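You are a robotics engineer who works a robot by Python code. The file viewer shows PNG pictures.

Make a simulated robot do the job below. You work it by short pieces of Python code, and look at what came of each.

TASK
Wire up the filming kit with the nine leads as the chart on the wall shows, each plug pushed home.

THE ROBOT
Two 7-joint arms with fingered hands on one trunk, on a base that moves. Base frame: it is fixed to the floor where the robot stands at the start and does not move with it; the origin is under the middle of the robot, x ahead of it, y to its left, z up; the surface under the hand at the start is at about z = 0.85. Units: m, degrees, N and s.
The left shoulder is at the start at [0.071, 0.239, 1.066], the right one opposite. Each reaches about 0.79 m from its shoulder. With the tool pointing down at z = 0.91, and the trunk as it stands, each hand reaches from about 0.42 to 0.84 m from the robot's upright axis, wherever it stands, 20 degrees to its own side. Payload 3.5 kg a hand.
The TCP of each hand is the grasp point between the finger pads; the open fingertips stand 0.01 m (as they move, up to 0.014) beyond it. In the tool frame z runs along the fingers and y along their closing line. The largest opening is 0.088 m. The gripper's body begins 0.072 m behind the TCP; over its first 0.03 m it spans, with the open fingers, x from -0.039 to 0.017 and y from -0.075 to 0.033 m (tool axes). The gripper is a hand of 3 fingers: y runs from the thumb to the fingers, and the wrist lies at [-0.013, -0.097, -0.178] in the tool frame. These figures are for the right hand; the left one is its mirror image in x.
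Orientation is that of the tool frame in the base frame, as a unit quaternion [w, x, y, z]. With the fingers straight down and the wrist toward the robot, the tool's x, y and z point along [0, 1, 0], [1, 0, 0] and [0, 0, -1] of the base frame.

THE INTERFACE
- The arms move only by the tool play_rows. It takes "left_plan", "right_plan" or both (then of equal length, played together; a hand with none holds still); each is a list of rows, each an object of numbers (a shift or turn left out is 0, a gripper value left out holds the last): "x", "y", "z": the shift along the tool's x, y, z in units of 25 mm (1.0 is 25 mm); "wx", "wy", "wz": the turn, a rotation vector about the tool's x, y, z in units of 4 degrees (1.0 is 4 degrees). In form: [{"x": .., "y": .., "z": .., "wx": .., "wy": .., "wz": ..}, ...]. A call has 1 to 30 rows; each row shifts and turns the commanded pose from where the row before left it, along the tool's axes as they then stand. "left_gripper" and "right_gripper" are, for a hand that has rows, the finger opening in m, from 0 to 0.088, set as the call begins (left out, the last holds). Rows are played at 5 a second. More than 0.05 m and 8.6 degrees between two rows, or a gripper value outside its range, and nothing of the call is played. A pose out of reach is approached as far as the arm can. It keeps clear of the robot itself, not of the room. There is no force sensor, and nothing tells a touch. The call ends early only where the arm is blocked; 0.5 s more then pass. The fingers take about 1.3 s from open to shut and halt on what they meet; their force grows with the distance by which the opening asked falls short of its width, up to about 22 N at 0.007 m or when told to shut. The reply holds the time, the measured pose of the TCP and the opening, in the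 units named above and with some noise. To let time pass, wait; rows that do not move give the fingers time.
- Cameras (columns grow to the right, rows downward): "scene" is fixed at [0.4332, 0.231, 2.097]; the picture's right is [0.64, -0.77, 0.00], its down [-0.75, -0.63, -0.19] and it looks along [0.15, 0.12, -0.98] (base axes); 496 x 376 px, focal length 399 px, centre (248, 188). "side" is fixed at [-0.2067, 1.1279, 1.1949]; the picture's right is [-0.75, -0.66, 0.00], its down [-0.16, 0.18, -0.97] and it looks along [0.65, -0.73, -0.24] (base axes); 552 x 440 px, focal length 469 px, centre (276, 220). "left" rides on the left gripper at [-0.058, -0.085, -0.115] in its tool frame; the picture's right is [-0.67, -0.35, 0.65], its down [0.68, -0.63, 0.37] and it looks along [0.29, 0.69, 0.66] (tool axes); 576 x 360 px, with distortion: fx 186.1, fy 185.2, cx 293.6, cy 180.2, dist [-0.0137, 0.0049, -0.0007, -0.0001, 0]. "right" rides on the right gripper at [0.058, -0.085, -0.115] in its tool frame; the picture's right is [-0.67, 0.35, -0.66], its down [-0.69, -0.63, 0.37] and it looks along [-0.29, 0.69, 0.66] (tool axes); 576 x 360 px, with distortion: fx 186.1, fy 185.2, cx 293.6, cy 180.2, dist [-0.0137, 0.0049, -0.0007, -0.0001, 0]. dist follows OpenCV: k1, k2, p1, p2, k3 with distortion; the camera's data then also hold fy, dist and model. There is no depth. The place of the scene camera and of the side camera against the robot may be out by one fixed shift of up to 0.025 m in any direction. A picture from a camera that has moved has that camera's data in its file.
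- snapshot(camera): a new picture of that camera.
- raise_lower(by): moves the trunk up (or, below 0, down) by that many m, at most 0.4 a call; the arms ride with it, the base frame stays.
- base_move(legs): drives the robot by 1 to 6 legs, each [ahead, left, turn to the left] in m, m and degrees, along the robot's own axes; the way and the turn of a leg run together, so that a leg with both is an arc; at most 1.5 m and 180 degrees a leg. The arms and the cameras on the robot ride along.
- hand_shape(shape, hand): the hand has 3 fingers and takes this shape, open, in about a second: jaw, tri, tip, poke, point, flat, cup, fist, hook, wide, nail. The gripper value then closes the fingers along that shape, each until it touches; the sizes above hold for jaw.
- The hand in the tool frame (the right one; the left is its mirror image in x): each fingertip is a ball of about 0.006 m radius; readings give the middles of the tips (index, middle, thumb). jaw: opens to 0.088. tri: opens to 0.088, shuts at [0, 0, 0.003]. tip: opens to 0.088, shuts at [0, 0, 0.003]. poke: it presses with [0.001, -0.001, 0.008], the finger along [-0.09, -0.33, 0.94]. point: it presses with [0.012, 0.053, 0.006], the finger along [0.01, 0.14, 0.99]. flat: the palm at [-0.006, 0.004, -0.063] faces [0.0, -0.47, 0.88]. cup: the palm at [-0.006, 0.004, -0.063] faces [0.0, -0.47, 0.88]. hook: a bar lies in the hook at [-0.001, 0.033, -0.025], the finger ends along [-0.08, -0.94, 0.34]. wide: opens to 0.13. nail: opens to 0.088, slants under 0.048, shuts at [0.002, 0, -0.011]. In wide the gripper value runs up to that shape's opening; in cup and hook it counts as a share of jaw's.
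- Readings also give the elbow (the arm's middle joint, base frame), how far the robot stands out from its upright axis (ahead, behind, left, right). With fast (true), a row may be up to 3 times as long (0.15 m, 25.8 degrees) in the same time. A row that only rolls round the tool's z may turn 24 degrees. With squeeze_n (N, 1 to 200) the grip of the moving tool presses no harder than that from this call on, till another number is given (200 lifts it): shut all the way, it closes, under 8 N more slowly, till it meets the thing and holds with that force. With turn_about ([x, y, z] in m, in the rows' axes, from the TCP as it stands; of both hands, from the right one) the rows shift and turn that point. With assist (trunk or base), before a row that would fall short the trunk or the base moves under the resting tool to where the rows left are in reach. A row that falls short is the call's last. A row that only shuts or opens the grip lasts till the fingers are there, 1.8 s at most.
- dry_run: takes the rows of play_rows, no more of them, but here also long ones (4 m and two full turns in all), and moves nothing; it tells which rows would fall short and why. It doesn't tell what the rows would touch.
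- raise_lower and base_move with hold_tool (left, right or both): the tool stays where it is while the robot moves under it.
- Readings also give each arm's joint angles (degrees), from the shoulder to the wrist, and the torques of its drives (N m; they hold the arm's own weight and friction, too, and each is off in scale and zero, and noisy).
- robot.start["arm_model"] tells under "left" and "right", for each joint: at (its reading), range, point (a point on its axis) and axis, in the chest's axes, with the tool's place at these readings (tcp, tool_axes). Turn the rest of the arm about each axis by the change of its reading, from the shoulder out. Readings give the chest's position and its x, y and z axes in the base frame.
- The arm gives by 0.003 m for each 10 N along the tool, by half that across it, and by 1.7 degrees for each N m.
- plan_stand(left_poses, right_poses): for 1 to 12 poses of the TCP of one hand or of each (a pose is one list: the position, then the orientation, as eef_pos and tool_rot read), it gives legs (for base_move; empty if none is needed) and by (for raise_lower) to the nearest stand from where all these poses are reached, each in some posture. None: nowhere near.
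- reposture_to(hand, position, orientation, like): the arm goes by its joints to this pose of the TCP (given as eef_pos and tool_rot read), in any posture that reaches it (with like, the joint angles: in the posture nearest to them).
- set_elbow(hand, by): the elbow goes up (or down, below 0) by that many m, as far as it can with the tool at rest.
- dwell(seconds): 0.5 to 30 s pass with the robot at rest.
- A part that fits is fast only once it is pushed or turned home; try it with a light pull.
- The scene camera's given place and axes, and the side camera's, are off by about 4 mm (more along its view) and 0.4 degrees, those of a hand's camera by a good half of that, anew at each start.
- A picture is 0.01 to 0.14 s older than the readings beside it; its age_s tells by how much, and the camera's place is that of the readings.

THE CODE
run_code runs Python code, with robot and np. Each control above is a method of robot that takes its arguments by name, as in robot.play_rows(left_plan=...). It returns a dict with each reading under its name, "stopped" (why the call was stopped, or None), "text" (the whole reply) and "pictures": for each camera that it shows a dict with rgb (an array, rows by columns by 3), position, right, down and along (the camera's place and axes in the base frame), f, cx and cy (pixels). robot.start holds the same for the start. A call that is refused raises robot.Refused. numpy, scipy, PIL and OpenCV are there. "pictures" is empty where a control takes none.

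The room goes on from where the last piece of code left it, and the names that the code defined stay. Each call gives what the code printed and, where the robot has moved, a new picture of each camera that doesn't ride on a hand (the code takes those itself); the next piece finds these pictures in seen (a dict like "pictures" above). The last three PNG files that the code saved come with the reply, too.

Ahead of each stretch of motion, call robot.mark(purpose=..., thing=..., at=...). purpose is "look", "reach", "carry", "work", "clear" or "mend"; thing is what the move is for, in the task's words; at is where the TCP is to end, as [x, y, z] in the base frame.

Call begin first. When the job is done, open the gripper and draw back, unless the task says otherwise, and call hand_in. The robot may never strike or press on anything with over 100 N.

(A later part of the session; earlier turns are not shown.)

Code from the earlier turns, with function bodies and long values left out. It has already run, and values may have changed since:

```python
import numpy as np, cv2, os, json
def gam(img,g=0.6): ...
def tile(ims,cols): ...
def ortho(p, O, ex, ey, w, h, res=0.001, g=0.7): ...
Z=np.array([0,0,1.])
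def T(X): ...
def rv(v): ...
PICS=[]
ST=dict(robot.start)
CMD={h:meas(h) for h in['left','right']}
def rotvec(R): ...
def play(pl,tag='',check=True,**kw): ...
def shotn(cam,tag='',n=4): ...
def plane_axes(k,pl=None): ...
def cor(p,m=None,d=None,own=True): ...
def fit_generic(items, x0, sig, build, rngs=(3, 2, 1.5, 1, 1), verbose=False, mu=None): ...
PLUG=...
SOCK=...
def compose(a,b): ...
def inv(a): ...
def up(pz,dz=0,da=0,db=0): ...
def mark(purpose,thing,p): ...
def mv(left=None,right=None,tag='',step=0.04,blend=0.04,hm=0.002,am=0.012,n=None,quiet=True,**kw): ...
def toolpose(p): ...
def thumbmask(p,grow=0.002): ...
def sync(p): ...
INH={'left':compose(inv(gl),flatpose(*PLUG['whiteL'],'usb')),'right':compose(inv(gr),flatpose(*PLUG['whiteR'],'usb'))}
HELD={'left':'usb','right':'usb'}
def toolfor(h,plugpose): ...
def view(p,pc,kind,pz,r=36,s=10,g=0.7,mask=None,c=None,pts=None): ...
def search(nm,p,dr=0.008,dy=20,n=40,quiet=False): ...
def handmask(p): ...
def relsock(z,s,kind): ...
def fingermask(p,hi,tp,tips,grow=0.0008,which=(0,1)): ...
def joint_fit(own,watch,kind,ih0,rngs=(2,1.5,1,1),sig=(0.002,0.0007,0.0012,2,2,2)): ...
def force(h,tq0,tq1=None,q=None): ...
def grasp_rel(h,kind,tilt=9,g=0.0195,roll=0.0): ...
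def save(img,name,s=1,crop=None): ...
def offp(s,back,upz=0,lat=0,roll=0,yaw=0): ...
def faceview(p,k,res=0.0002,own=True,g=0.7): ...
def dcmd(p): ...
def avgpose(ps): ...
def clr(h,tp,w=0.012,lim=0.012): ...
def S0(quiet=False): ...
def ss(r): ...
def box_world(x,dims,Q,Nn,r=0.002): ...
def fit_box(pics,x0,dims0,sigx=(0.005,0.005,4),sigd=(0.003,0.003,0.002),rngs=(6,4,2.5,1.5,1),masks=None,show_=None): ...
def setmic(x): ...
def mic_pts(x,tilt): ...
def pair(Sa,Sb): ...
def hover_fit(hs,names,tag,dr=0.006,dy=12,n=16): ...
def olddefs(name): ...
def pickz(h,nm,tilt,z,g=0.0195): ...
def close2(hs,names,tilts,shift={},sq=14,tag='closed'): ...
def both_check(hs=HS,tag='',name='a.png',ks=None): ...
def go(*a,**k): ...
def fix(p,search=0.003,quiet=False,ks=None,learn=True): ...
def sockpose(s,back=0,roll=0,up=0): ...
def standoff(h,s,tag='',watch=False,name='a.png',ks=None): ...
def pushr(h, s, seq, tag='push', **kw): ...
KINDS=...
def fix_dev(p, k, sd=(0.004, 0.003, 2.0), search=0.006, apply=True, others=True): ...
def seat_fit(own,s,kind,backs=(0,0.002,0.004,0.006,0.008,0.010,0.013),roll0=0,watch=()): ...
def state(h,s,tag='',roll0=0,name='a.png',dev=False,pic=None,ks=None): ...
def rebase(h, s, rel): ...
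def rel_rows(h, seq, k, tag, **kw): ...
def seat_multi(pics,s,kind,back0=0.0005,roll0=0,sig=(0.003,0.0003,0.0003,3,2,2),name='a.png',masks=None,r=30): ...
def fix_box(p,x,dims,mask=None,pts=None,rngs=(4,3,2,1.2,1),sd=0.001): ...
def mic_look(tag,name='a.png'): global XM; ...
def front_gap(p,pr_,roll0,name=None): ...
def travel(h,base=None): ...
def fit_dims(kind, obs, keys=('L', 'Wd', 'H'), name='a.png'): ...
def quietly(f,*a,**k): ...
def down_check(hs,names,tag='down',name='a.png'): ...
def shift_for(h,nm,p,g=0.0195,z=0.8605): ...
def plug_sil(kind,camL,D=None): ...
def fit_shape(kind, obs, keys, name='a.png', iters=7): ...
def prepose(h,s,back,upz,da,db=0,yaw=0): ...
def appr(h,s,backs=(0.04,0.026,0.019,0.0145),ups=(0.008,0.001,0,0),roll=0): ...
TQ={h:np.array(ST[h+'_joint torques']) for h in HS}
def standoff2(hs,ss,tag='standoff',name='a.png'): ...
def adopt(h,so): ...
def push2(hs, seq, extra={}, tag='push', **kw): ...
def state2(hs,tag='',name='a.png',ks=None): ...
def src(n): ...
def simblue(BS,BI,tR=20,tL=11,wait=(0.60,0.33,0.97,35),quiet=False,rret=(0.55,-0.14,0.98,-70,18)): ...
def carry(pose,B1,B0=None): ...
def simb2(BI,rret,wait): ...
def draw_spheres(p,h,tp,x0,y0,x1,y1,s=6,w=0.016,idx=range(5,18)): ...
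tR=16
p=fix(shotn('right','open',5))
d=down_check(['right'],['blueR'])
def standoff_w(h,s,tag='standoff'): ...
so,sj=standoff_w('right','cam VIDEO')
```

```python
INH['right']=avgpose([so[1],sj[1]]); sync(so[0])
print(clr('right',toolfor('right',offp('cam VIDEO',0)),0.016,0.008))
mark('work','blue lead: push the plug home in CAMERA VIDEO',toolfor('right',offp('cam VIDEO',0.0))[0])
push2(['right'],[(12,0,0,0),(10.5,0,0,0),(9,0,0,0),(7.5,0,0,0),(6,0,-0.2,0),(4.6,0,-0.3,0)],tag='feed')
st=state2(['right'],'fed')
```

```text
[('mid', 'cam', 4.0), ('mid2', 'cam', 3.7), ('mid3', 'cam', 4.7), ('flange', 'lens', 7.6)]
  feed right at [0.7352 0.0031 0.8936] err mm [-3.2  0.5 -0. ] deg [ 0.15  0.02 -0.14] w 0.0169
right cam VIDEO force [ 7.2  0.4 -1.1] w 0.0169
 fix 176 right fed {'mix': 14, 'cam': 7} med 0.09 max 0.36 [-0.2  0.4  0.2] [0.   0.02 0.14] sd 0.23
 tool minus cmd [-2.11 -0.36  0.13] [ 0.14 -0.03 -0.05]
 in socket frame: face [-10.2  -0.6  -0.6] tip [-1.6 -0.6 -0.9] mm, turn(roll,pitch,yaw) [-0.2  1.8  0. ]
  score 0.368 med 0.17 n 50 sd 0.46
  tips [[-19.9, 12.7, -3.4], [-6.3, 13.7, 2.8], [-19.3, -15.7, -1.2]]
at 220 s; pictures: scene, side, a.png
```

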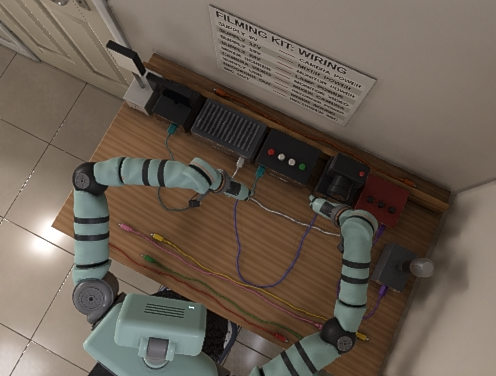

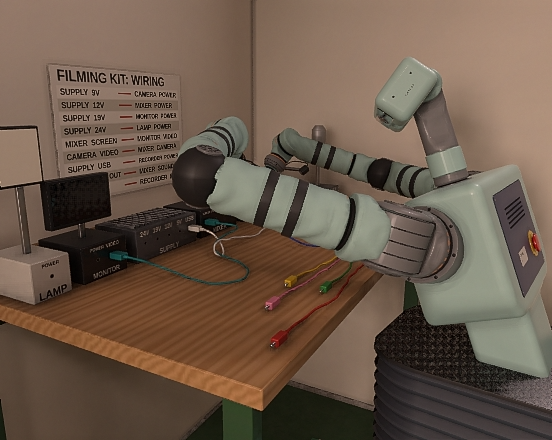

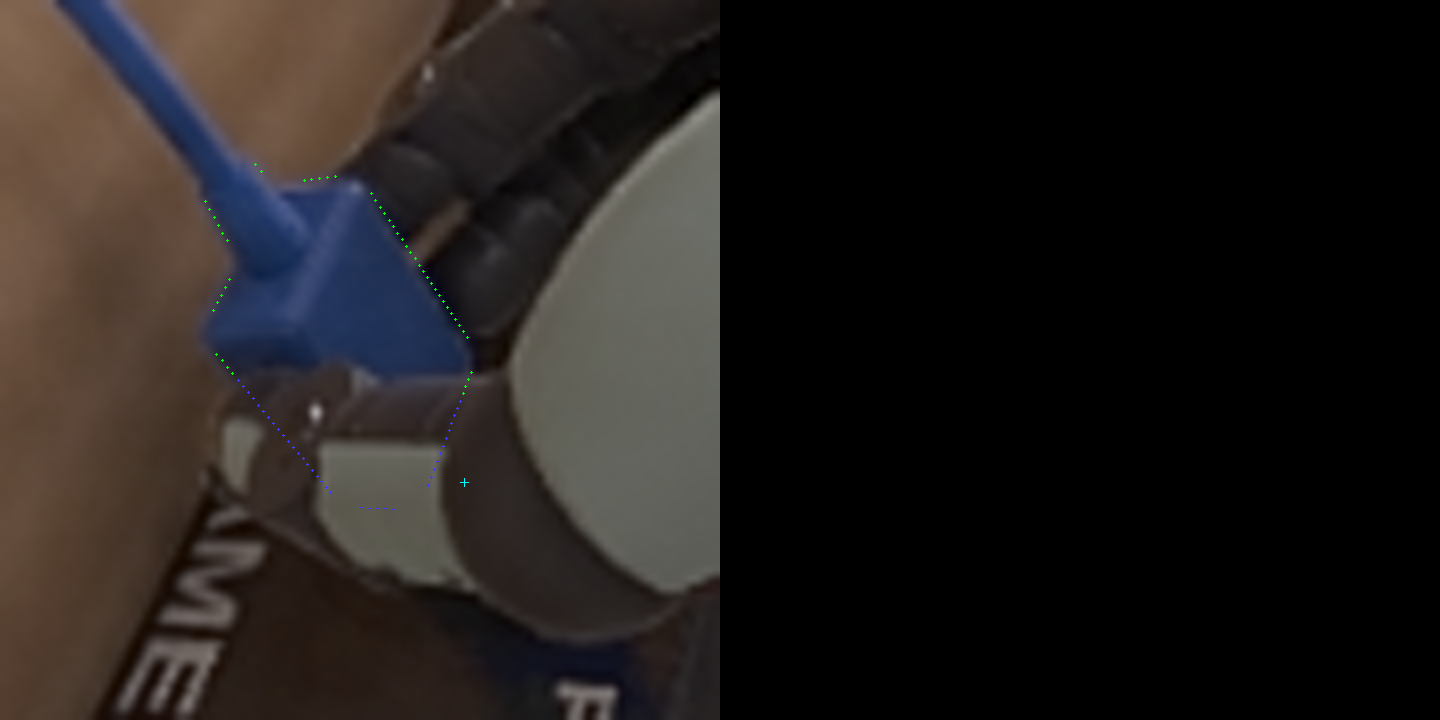

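```python
own=st['right'][0]; w_=fix(shotn('left','watch',8),quiet=True)
def freefit(own,ws,s,z0,name='a.png',sig=(0.002,0.002,0.002,3,4,4),contact=None):
    h=own['cam']; kind=KINDS[s]; tp=toolpose(own); m=thumbmask(own,0.001); items=[(own,cor(own),'own',m)]; ms=[m]
    for w in ws:
        mw=fingermask(w,h,tp,own['st'][h+'_fingertips'])|handmask(w); items.append((w,cor(w),'w',mw)); ms.append(mw)
    b=lambda x,key:(kind,z0[0]+z0[1]@x[:3]+(x[6:9] if key=='w' else 0),z0[1]@rv(x[3:6]),None)
    x,sd,med,n=fit_generic(items,np.zeros(9),list(sig)+[0.0004]*3,b,(3,2,1.5,1,1)); zo=b(x,'own')[1:3]; zw=b(x,'w')[1:3]
    rel=relsock(zo,s,kind); print('  med %.2f n %d'%(med,n),'sd',np.round(sd[:3]*1000,2),np.round(sd[3:6],1),'cams differ',np.round(T(x[6:9])*1000,1),'tips',np.round([(tp[0]+tp[1]@np.array(t)-zo[0])@zo[1]*1000 for t in own['st'][h+'_fingertips']],1).tolist())
    if name: save(tile([view(own,cor(own),kind,zo,40,9,mask=m,pts=[sockpose(s)[0]])]+[view(w,cor(w),kind,zw,20,18,mask=mw,pts=[sockpose(s)[0]]) for w,mw in zip(ws,ms[1:])],2),name)
    return zo,rel
z,rel=freefit(own,[],'cam VIDEO',sockpose('cam VIDEO',0.0088),sig=(0.0003,0.002,0.002,3,4,4),name=None)
z,rel=freefit(own,[w_],'cam VIDEO',sockpose('cam VIDEO',0.0088),sig=(0.0003,0.002,0.002,3,4,4),name=None)
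z,rel=freefit(own,[w_],'cam VIDEO',sockpose('cam VIDEO',0.0088))
save(np.hstack([faceview(own,'cam',0.00015),faceview(PICS[166],'cam',0.00015)]),'b.png')
```

```text
in socket frame: face [-8.9  0.3 -1.9] tip [-0.3  0.2 -2.1] mm, turn(roll,pitch,yaw) [ 2.1  1.6 -0.5]
  med 0.13 n 48 sd [0.28 0.61 0.68] [1.8 1.5 1.2] cams differ [0. 0. 0.] tips [[-21.3, 11.5, -2.5], [-7.7, 13.0, 3.6], [-20.4, -16.7, 0.7]]
 in socket frame: face [-8.9  1.3 -2.8] tip [-0.3  1.5 -3.3] mm, turn(roll,pitch,yaw) [1.9 3.3 1.3]
  med 0.16 n 75 sd [0.22 0.38 0.42] [1.6 0.8 0.7] cams differ [-0.2  0.  -0.2] tips [[-20.9, 11.3, -2.2], [-7.4, 12.3, 4.3], [-21.0, -17.0, 0.9]]
 in socket frame: face [-9.2  1.1 -2.5] tip [-0.6  1.3 -3. ] mm, turn(roll,pitch,yaw) [1.5 3.4 1.4]
  med 0.17 n 77 sd [0.33 0.42 0.47] [1.6 0.8 0.7] cams differ [-0.2  0.1 -0.3] tips [[-20.6, 11.5, -2.4], [-7.1, 12.4, 4.1], [-20.7, -16.8, 0.6]]
at 220 s; pictures: a.png, b.png
```

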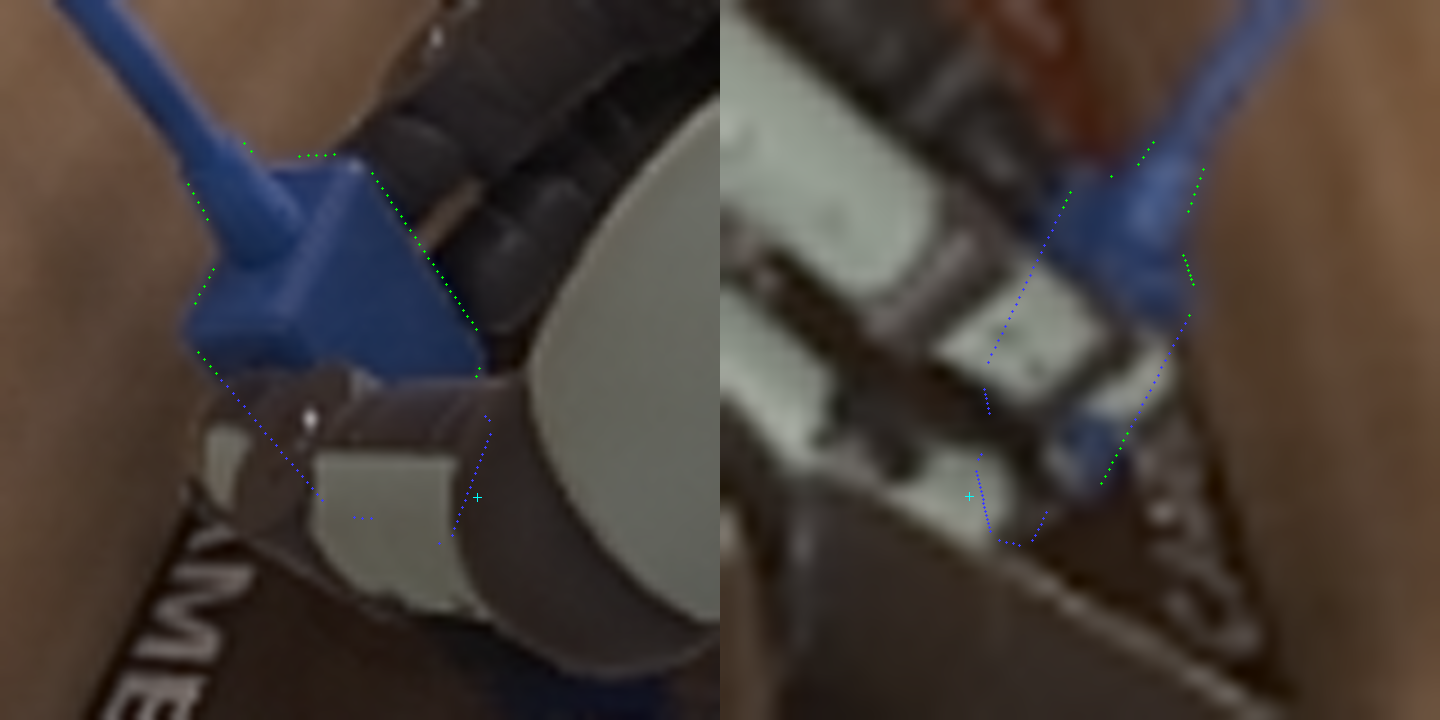

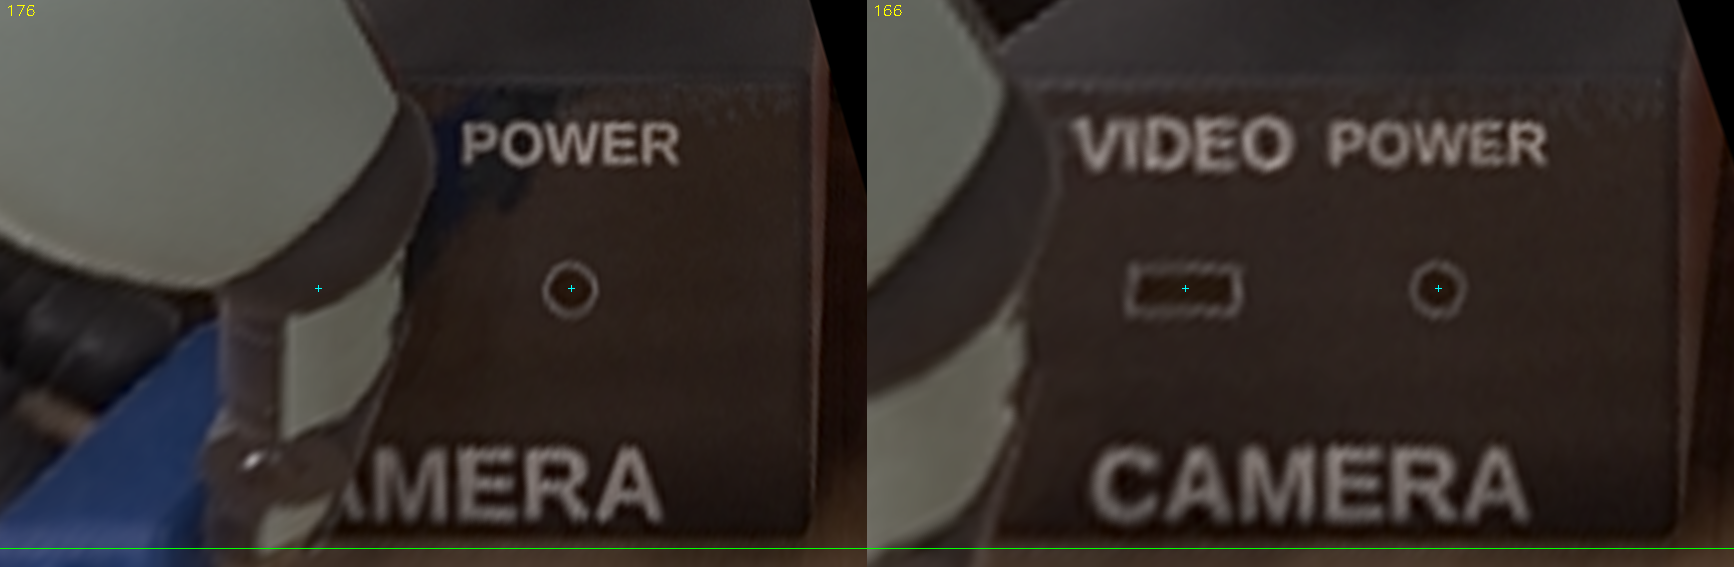

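```python
push2(['right'],[(8.0,0,0,0),(9.3,0.3,1.2,0),(9.3,0.6,2.0,0)],tag='ease')
own=fix(shotn('right','eased',8),learn=False); dcmd(own); w_=fix(shotn('left','watch',8),quiet=True); print(force('right',TQ['right']))
z0=compose(toolpose(own),INH['right'])
z1,rel=freefit(own,[],'cam VIDEO',z0,sig=(0.002,0.001,0.002,2,3,3),name=None)
z2,rel=freefit(own,[w_],'cam VIDEO',z0,sig=(0.002,0.001,0.002,2,3,3))
```

```text
ease right at [0.7329 0.0022 0.8943] err mm [-0.9  0.2 -1.6] deg [ 0.06  0.03 -0.27] w 0.0152
 fix 178 right eased {'mix': 12, 'cam': 7} med 0.07 max 0.33 [-0.5 -0.3  0.6] [ 0.07 -0.01  0.11] sd 0.23
 tool minus cmd [ 0.38 -0.31 -0.97] [ 0.13  0.07 -0.06]
[0.5 0.4 0.3]
 in socket frame: face [-9.4 -1.2  1.6] tip [-0.8 -0.7  1.8] mm, turn(roll,pitch,yaw) [ 0.6 -1.1  3.2]
  med 0.07 n 44 sd [0.73 0.75 0.83] [1.6 1.7 1.2] cams differ [0. 0. 0.] tips [[-21.8, 12.5, -3.8], [-8.3, 14.3, 1.9], [-19.9, -13.6, 0.4]]
 in socket frame: face [-9.2 -1.   1.6] tip [-0.6 -0.5  1.9] mm, turn(roll,pitch,yaw) [-0.2 -1.9  2.9]
  med 0.15 n 65 sd [0.33 0.57 0.67] [1.5 1.2 1. ] cams differ [-0.2  0.  -0.2] tips [[-22.2, 12.2, -3.2], [-8.6, 14.0, 2.3], [-20.1, -14.0, 0.5]]
at 222 s; pictures: scene, side, a.png
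```

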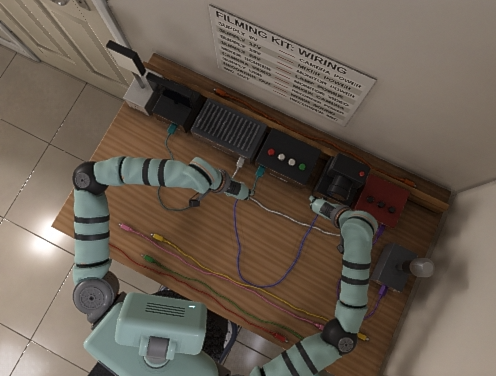

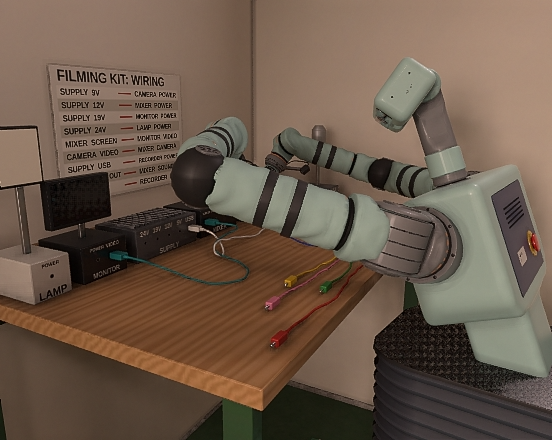

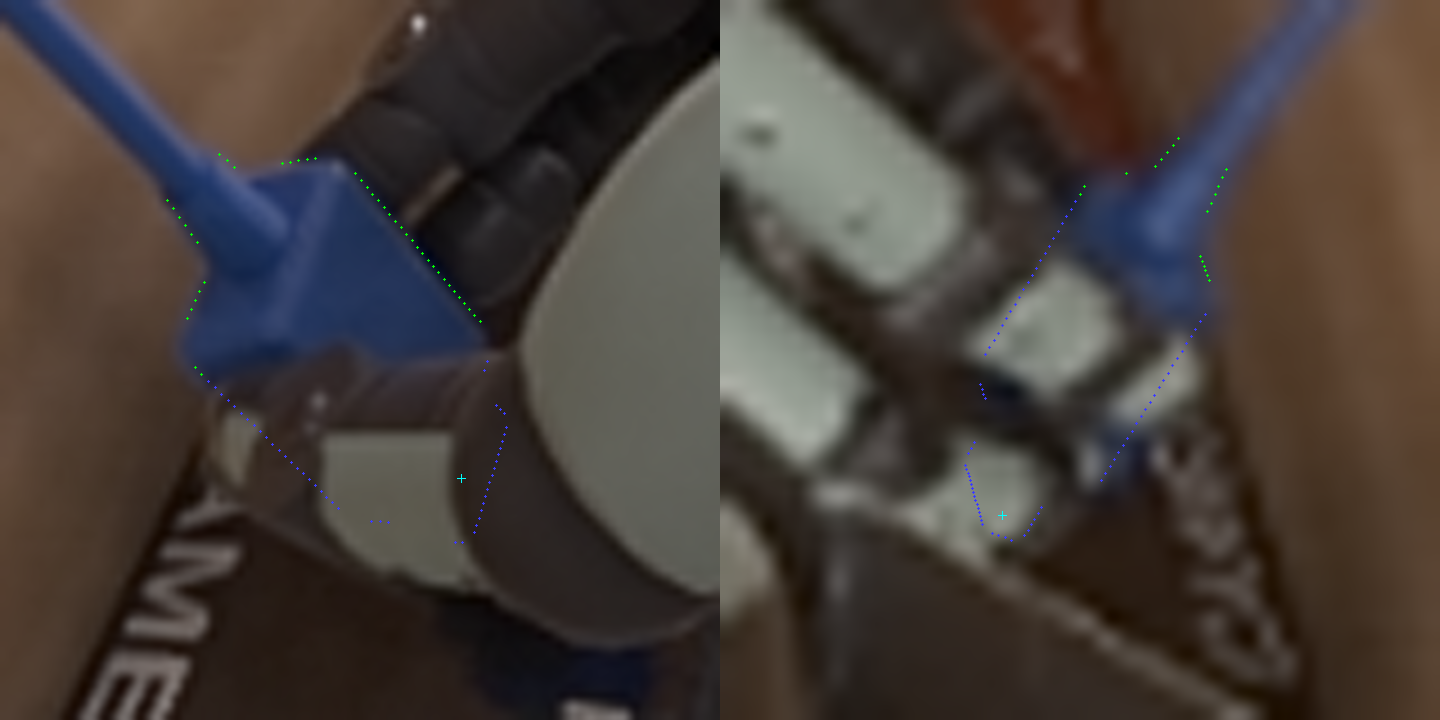

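```python
sync(own); INH['right']=compose(inv(toolpose(own)),avgpose([z1,z2]))
push2(['right'],[(8.8,0.4,1.2,-1.5),(8.3,0.3,0.7,-0.7),(7.9,0.2,0.2,0),(7.5,0.2,-0.3,0),(7.0,0.2,-0.6,0),(6.4,0.2,-0.6,0),(5.8,0.2,-0.4,0)],tag='feed')
def look2(h,s,z0=None,sig=(0.002,0.001,0.002,2,3,3),watch=True):
    oh='left' if h=='right' else 'right'
    own=fix(shotn(h,'look',8),learn=False); dcmd(own); print('  force',force(h,TQ[h]),'w',ST[h+'_width'])
    z0=z0 or compose(toolpose(own),INH[h]); z1,rel=freefit(own,[],s,z0,sig=sig,name=None if watch else 'a.png'); z2=z1
    if watch: w_=fix(shotn(oh,'watch',8),quiet=True); z2,rel=freefit(own,[w_],s,z1,sig=sig)
    return own,z1,z2
own,z1,z2=look2('right','cam VIDEO')
```

```text
feed right at [0.7347 0.0047 0.8957] err mm [-3.   1.1  2.3] deg [-0.38 -0.21 -0.14] w 0.0143
 fix 180 right look {'mix': 17, 'cam': 7} med 0.07 max 0.30 [ 0.5  0.6 -0.4] [0.04 0.   0.09] sd 0.22
 tool minus cmd [-1.96 -0.31  0.94] [-0.3  -0.22  0.07]
  force [ 4.   0.1 -0.9] w 0.0143
 in socket frame: face [-8.7 -1.2 -1.2] tip [-0.1 -1.6 -1.2] mm, turn(roll,pitch,yaw) [ 0.8 -0.1 -3.1]
  med 0.10 n 45 sd [0.75 0.74 0.85] [1.6 1.7 1.3] cams differ [0. 0. 0.] tips [[-21.7, 11.8, -2.0], [-9.5, 12.9, 4.3], [-20.1, -12.2, 2.0]]
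 in socket frame: face [-8.5 -0.5 -2. ] tip [ 0.1 -0.9 -2.1] mm, turn(roll,pitch,yaw) [ 0.6  0.7 -2.5]
  med 0.16 n 75 sd [0.31 0.42 0.5 ] [1.5 0.9 0.7] cams differ [-0.2  0.1 -0.3] tips [[-21.8, 11.4, -1.4], [-9.7, 12.3, 5.0], [-20.5, -12.7, 2.5]]
at 226 s; pictures: scene, side, a.png
```

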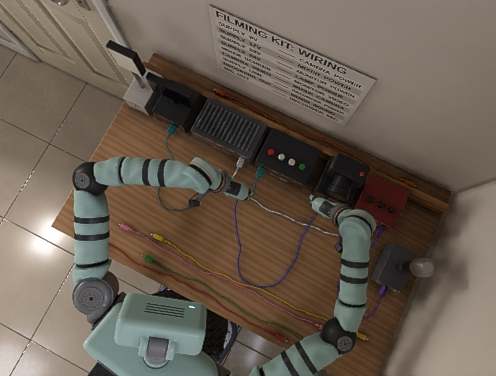

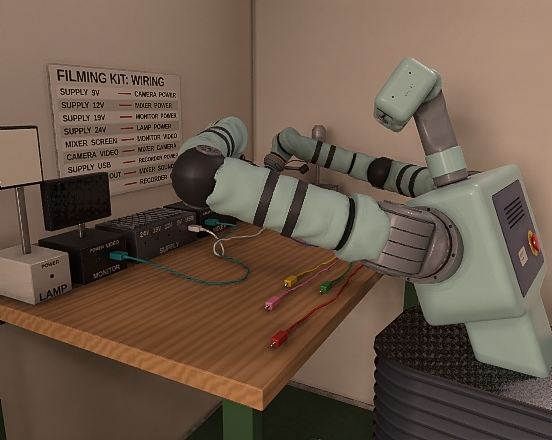

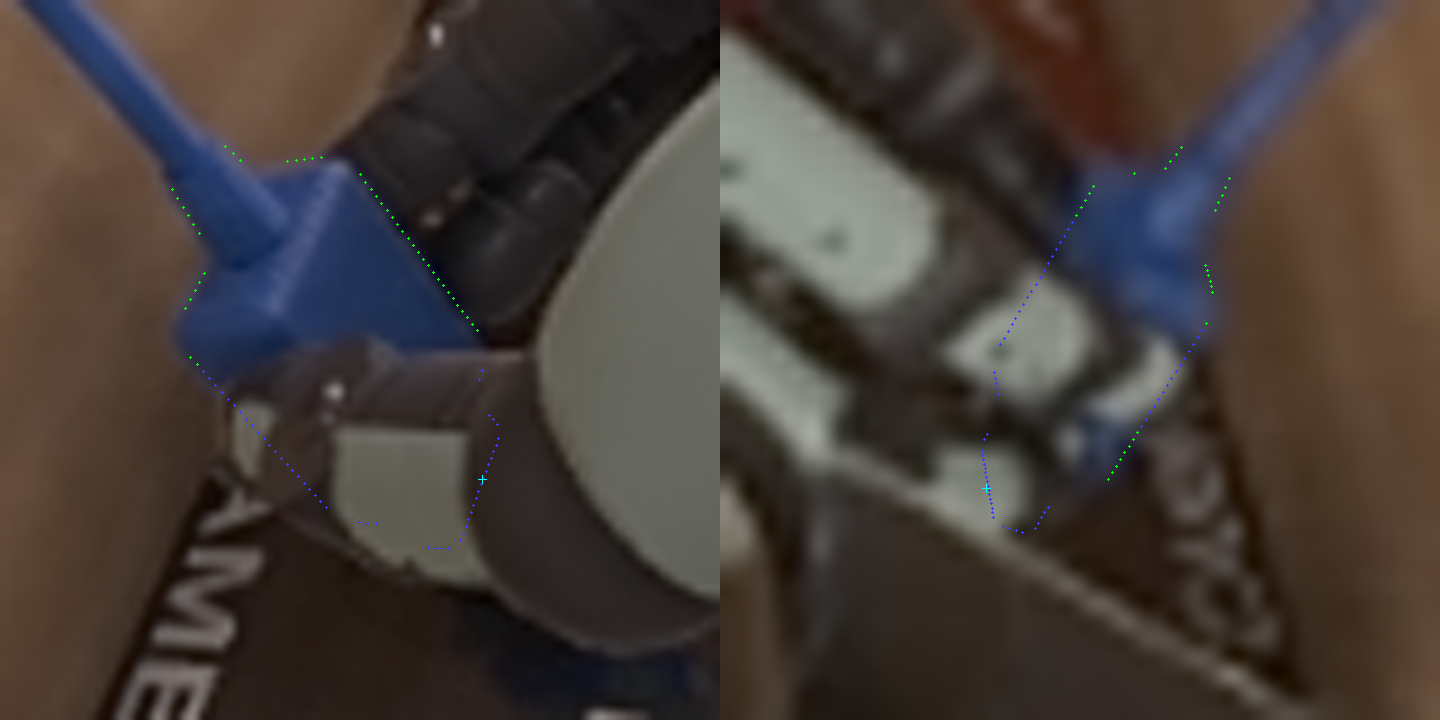

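```python
push2(['right'],[(6.4,-0.3,0.2,0.5),(6.5,-0.8,0.9,1.0),(6.3,-1.1,1.4,1.5),(5.9,-1.2,1.7,1.5),(5.4,-1.2,1.7,1.5)],tag='slide')
own,z1,z2=look2('right','cam VIDEO',z0=sockpose('cam VIDEO',0.0075),sig=(0.003,0.0015,0.002,2,3,3))
```

```text
slide right at [0.7361 0.007  0.8957] err mm [-2.1  1.5  0.2] deg [-0.03 -0.25 -0.32] w 0.0138
 fix 182 right look {'mix': 17, 'cam': 7} med 0.08 max 0.76 [0.4 0.7 0.1] [-0.    0.02  0.09] sd 0.22
 tool minus cmd [-0.88  0.82  1.61] [-0.02 -0.32 -0.22]
  force [ 3.8  0.3 -0.9] w 0.0138
 in socket frame: face [-8.1  0.4  0.7] tip [ 0.4 -0.7  0.3] mm, turn(roll,pitch,yaw) [ 1.6  2.2 -7.3]
  med 0.15 n 46 sd [0.84 0.86 1.  ] [1.6 1.6 1.3] cams differ [0. 0. 0.] tips [[-20.2, 13.8, -1.3], [-7.9, 13.6, 4.5], [-19.1, -11.2, 1.7]]
 in socket frame: face [-8.4 -0.7  1.3] tip [ 0.1 -2.2  1.1] mm, turn(roll,pitch,yaw) [  0.7   1.2 -10.4]
  med 0.11 n 72 sd [0.3  0.5  0.53] [1.2 1.1 1. ] cams differ [-0.2 -0.  -0.1] tips [[-20.9, 13.7, -1.3], [-8.5, 14.2, 4.2], [-18.4, -11.2, 1.3]]
at 227 s; pictures: scene, side, a.png
```

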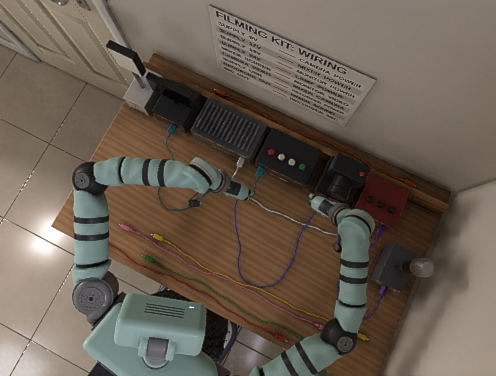

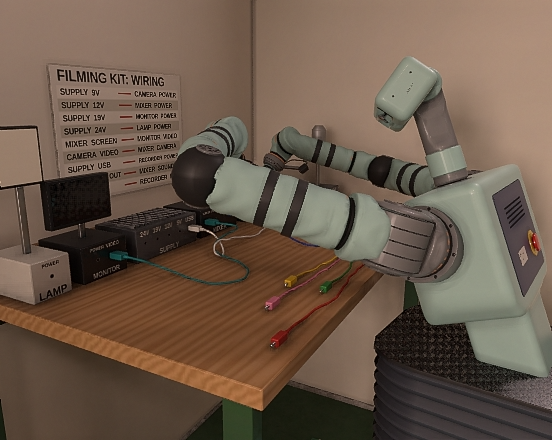

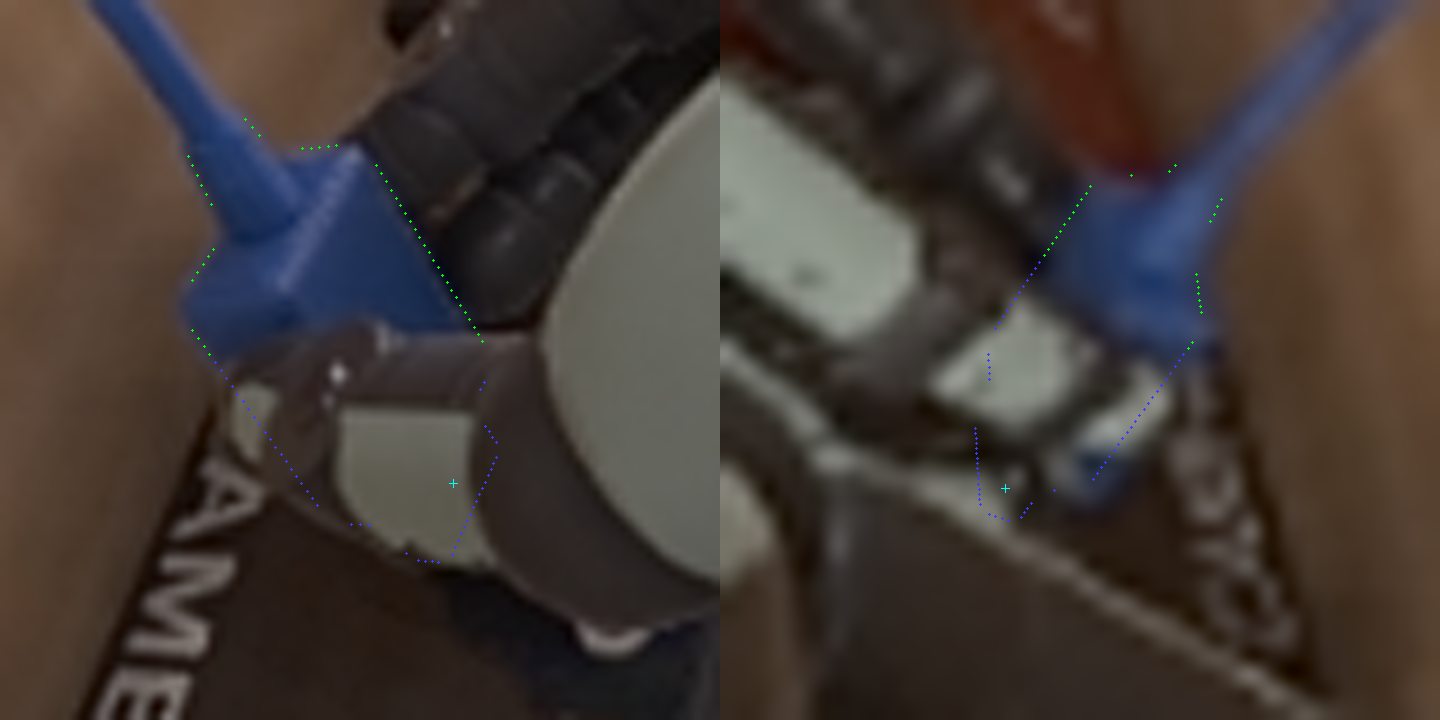

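```python
push2(['right'],[(5.9,-1.2,1.4,-0.5),(6.1,-1.2,1.1,-2.5),(6.1,-1.2,0.9,-4.5),(5.8,-1.2,0.8,-6),(5.2,-1.1,0.8,-6.5),(4.5,-1.0,0.8,-6.5)],tag='square')
own,z1,z2=look2('right','cam VIDEO',z0=sockpose('cam VIDEO',0.0065),sig=(0.003,0.0015,0.002,2,3,3))
```

```text
square right at [0.737  0.0035 0.8955] err mm [-2.   1.   0.9] deg [-0.28  0.03 -0.46] w 0.0138
 fix 184 right look {'mix': 8, 'cam': 7} med 0.10 max 0.61 [ 1.4  0.5 -0.2] [ 0.03 -0.04  0.06] sd 0.23
 tool minus cmd [-1.74  0.17  1.44] [-0.18  0.02 -0.44]
  force [ 6.1  0.2 -0.5] w 0.0138
 in socket frame: face [-8.1 -0.9 -1. ] tip [ 0.5 -1.4 -1.2] mm, turn(roll,pitch,yaw) [ 0.7  1.2 -3.2]
  med 0.13 n 49 sd [0.68 0.88 0.96] [1.5 1.5 1.3] cams differ [0. 0. 0.] tips [[-22.6, 12.3, -0.3], [-8.4, 13.2, 5.4], [-17.8, -12.3, 2.9]]
 in socket frame: face [-8.3  0.1 -2.2] tip [ 0.3  0.  -2.8] mm, turn(roll,pitch,yaw) [ 0.5  3.9 -0.9]
  med 0.15 n 80 sd [0.3  0.43 0.46] [1.3 0.8 0.7] cams differ [-0.2  0.1 -0.3] tips [[-21.9, 12.2, -0.1], [-8.0, 12.4, 6.2], [-18.2, -12.6, 3.2]]
at 229 s; pictures: scene, side, a.png
```

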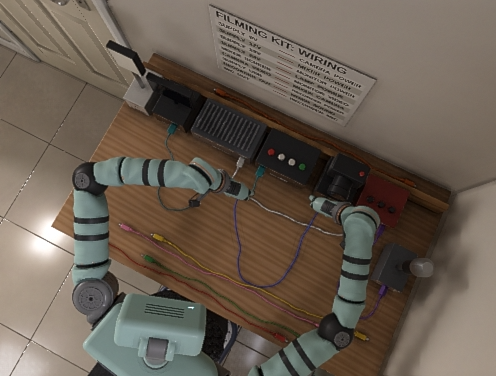

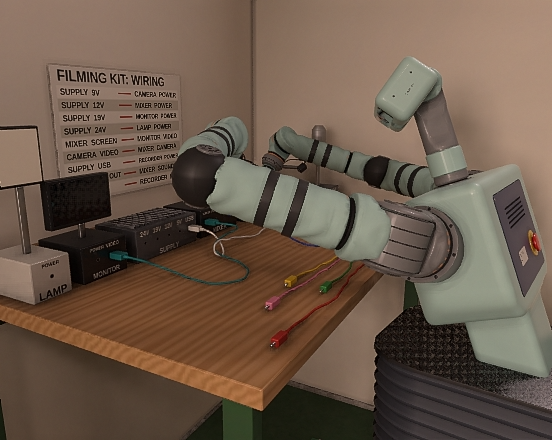

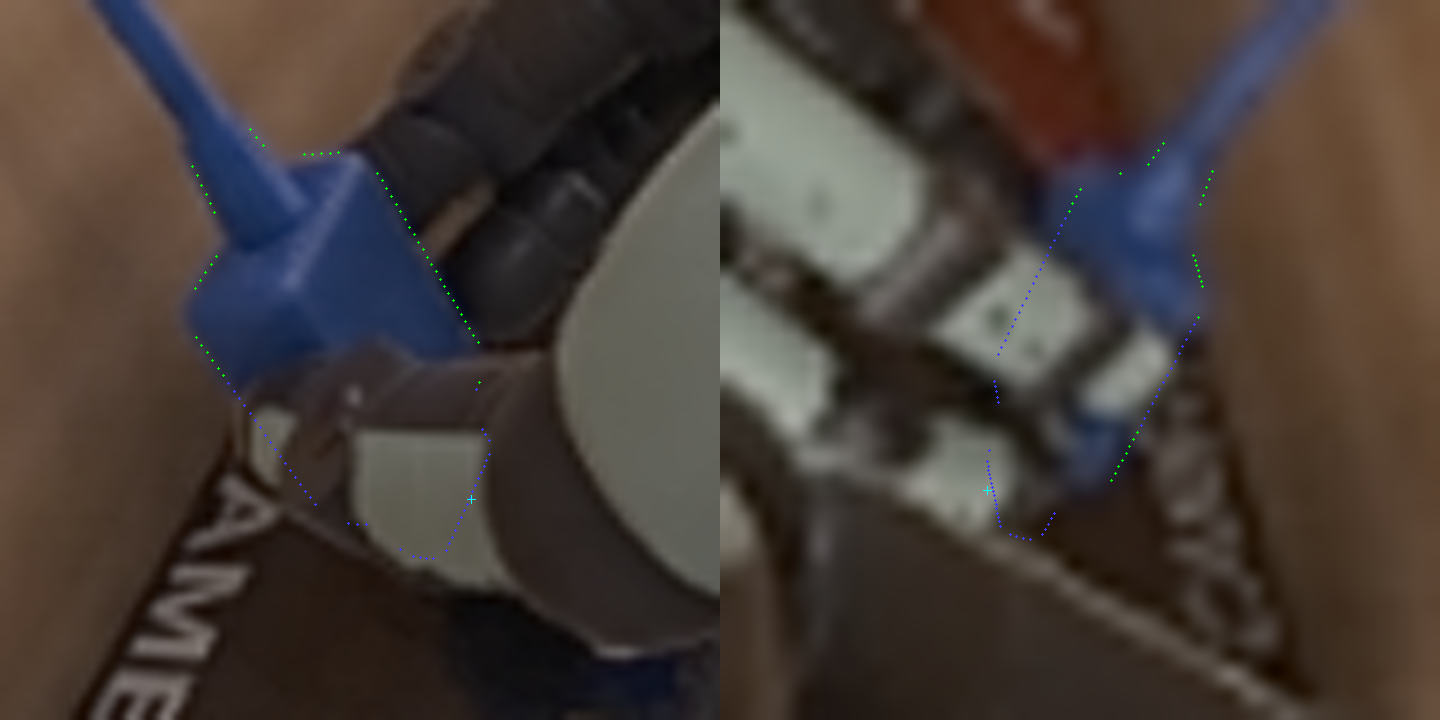

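```python
for n in ['find_edges','fit_generic','plug_sil','fingermask','thumbmask','handmask','ih_from_tips','cor','mount_true']: src(n)
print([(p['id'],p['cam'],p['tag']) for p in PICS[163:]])
```

```text
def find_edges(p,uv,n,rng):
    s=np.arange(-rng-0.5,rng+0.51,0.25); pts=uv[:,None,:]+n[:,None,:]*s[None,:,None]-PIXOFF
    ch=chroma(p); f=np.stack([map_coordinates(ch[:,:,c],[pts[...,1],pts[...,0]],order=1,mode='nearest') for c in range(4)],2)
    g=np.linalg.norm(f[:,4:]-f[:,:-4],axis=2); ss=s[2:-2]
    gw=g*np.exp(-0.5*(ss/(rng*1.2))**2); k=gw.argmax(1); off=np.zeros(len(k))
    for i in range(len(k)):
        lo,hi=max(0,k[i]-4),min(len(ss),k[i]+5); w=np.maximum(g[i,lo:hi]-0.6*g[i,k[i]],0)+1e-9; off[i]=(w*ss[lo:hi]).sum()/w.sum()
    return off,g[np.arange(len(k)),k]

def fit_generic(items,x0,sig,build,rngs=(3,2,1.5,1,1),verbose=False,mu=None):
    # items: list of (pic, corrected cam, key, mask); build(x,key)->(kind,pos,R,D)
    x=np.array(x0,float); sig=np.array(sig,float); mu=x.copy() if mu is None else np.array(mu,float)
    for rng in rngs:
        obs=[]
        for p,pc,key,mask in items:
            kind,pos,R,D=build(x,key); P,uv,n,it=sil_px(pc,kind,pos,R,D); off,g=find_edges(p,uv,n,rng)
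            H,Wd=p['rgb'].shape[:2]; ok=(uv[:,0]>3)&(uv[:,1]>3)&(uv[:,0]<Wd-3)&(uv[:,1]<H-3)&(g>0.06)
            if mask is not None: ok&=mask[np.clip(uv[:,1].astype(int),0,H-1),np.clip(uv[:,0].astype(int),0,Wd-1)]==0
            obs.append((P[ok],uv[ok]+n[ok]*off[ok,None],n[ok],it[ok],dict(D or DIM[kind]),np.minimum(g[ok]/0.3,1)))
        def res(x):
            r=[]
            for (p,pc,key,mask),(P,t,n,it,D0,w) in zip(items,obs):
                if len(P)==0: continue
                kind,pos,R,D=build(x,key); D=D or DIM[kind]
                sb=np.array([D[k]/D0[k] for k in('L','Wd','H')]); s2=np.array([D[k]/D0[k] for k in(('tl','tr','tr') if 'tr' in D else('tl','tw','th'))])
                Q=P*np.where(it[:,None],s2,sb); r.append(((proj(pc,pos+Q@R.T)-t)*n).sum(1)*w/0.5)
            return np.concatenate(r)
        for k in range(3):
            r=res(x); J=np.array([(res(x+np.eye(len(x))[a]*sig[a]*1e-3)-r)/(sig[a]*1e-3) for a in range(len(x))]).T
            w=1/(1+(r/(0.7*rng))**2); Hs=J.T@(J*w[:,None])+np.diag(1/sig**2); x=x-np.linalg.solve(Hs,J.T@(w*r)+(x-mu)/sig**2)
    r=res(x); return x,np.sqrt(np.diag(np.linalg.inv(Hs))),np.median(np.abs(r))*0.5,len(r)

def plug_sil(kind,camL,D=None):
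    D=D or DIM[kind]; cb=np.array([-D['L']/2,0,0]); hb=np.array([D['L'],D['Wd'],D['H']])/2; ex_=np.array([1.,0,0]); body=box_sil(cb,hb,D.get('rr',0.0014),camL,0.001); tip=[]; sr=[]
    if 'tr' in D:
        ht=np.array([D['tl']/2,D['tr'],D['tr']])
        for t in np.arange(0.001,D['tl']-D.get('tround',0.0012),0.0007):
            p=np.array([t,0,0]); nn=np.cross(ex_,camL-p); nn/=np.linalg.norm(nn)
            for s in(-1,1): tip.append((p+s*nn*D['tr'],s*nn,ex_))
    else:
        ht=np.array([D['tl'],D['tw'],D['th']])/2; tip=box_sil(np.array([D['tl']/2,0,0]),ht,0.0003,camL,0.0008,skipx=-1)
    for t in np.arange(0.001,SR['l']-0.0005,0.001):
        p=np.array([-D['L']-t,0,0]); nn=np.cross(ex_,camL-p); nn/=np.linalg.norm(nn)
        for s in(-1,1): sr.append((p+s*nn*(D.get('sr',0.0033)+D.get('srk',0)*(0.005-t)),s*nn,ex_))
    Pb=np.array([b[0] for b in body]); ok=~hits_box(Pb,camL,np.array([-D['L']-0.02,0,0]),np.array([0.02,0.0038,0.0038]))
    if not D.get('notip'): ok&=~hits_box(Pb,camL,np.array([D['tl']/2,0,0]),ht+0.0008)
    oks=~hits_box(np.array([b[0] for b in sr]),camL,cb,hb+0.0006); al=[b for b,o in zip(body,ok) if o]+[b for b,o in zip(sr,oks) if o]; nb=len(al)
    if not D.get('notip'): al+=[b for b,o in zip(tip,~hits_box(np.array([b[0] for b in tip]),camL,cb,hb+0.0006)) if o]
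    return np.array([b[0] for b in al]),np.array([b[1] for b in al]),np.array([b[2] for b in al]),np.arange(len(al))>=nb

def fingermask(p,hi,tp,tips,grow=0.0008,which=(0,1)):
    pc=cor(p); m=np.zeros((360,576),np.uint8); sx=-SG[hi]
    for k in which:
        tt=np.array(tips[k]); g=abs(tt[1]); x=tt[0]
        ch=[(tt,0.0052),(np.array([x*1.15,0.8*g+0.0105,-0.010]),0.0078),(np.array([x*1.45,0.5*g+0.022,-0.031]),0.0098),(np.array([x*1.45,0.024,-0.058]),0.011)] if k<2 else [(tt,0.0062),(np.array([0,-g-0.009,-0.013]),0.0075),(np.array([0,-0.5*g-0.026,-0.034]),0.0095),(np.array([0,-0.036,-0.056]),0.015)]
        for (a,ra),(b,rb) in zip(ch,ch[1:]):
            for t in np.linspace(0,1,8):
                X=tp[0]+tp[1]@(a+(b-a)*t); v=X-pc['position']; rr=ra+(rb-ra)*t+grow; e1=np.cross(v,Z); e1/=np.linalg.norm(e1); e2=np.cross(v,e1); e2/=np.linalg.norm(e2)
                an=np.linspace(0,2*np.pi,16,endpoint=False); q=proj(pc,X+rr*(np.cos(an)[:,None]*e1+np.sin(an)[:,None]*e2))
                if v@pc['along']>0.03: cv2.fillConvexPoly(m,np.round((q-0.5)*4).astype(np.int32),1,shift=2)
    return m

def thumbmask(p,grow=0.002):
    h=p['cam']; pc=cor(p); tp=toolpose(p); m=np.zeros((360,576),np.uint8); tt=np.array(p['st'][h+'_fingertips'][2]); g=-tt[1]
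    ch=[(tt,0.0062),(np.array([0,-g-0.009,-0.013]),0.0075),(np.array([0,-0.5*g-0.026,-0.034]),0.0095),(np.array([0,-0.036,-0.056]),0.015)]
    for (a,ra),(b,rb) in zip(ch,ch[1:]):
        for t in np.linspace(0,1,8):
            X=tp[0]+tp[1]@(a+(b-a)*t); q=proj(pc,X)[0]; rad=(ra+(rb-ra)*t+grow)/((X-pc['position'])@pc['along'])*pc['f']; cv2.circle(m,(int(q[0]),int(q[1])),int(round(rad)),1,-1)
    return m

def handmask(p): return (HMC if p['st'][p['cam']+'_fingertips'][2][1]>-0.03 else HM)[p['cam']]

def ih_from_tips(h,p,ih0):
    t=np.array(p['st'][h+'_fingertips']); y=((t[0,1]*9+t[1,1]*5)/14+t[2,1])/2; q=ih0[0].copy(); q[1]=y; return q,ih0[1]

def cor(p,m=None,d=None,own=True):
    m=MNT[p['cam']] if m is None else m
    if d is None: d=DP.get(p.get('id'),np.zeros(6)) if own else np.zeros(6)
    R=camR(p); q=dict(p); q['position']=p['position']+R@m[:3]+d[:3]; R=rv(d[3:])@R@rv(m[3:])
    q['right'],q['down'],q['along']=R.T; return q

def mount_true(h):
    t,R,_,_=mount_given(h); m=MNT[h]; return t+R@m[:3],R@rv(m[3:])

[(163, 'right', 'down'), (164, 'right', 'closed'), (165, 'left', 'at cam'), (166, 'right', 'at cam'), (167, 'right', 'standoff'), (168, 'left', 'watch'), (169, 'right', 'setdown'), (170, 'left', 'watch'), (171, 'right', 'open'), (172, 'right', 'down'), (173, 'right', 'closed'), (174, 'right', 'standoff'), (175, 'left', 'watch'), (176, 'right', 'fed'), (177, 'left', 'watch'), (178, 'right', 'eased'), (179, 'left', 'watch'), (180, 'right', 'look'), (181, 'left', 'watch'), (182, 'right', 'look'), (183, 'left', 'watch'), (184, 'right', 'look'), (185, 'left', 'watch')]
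at 229 s; pictures: none, as the robot has not moved
```

```python
def blue_map(p):
    r=p['rgb'].astype(np.float32); return np.clip(((r[...,2]-r[...,0])/(r.sum(2)+30)+0.08)/0.35,0,1)
def sideview(p,s,lat,z0=None,res=0.00008,back=(-0.004,0.062),zr=0.016,mp=None):
    # picture laid on the upright plane through the socket's axis, shifted sideways by lat
    O,U,N=plane_axes(SOCK[s][0]); X0=sockpose(s)[0]+U*lat; q=dict(cor(p))
    if mp is not None: q['rgb']=np.repeat(mp[...,None],3,2)*255
    im=ortho(q,X0-N*back[0]+Z*zr,-N,-Z,back[1]-back[0],2*zr,res,0.6 if mp is None else 1.0).astype(np.uint8).copy()
    for z in(-0.0055,0,0.0055): cv2.line(im,(0,int((zr-z)/res)),(im.shape[1],int((zr-z)/res)),(0,255,0) if z else (255,255,0),1)
    for b in np.arange(0,back[1],0.01): c=int((b-back[0])/res); cv2.line(im,(c,0),(c,14),(255,255,0),1); cv2.putText(im,'%d'%round(b*1000),(c+3,14),0,0.45,(255,255,0),1)
    cv2.putText(im,str(p['id']),(4,im.shape[0]-6),0,0.5,(255,255,0),1); return im
save(np.vstack([np.hstack([sideview(PICS[i],'cam VIDEO',0.0095,res=0.0001),sideview(PICS[i],'cam VIDEO',0.0095,res=0.0001,mp=blue_map(PICS[i]))]) for i in(175,179,181,185)]),'a.png')
pc=cor(PICS[185]); print(T(pc['position']),T(sockpose('cam VIDEO')[0]))
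```

```text
[0.5697 0.3075 1.0323] [0.7628 0.0023 0.8917]
at 229 s; pictures: a.png
```

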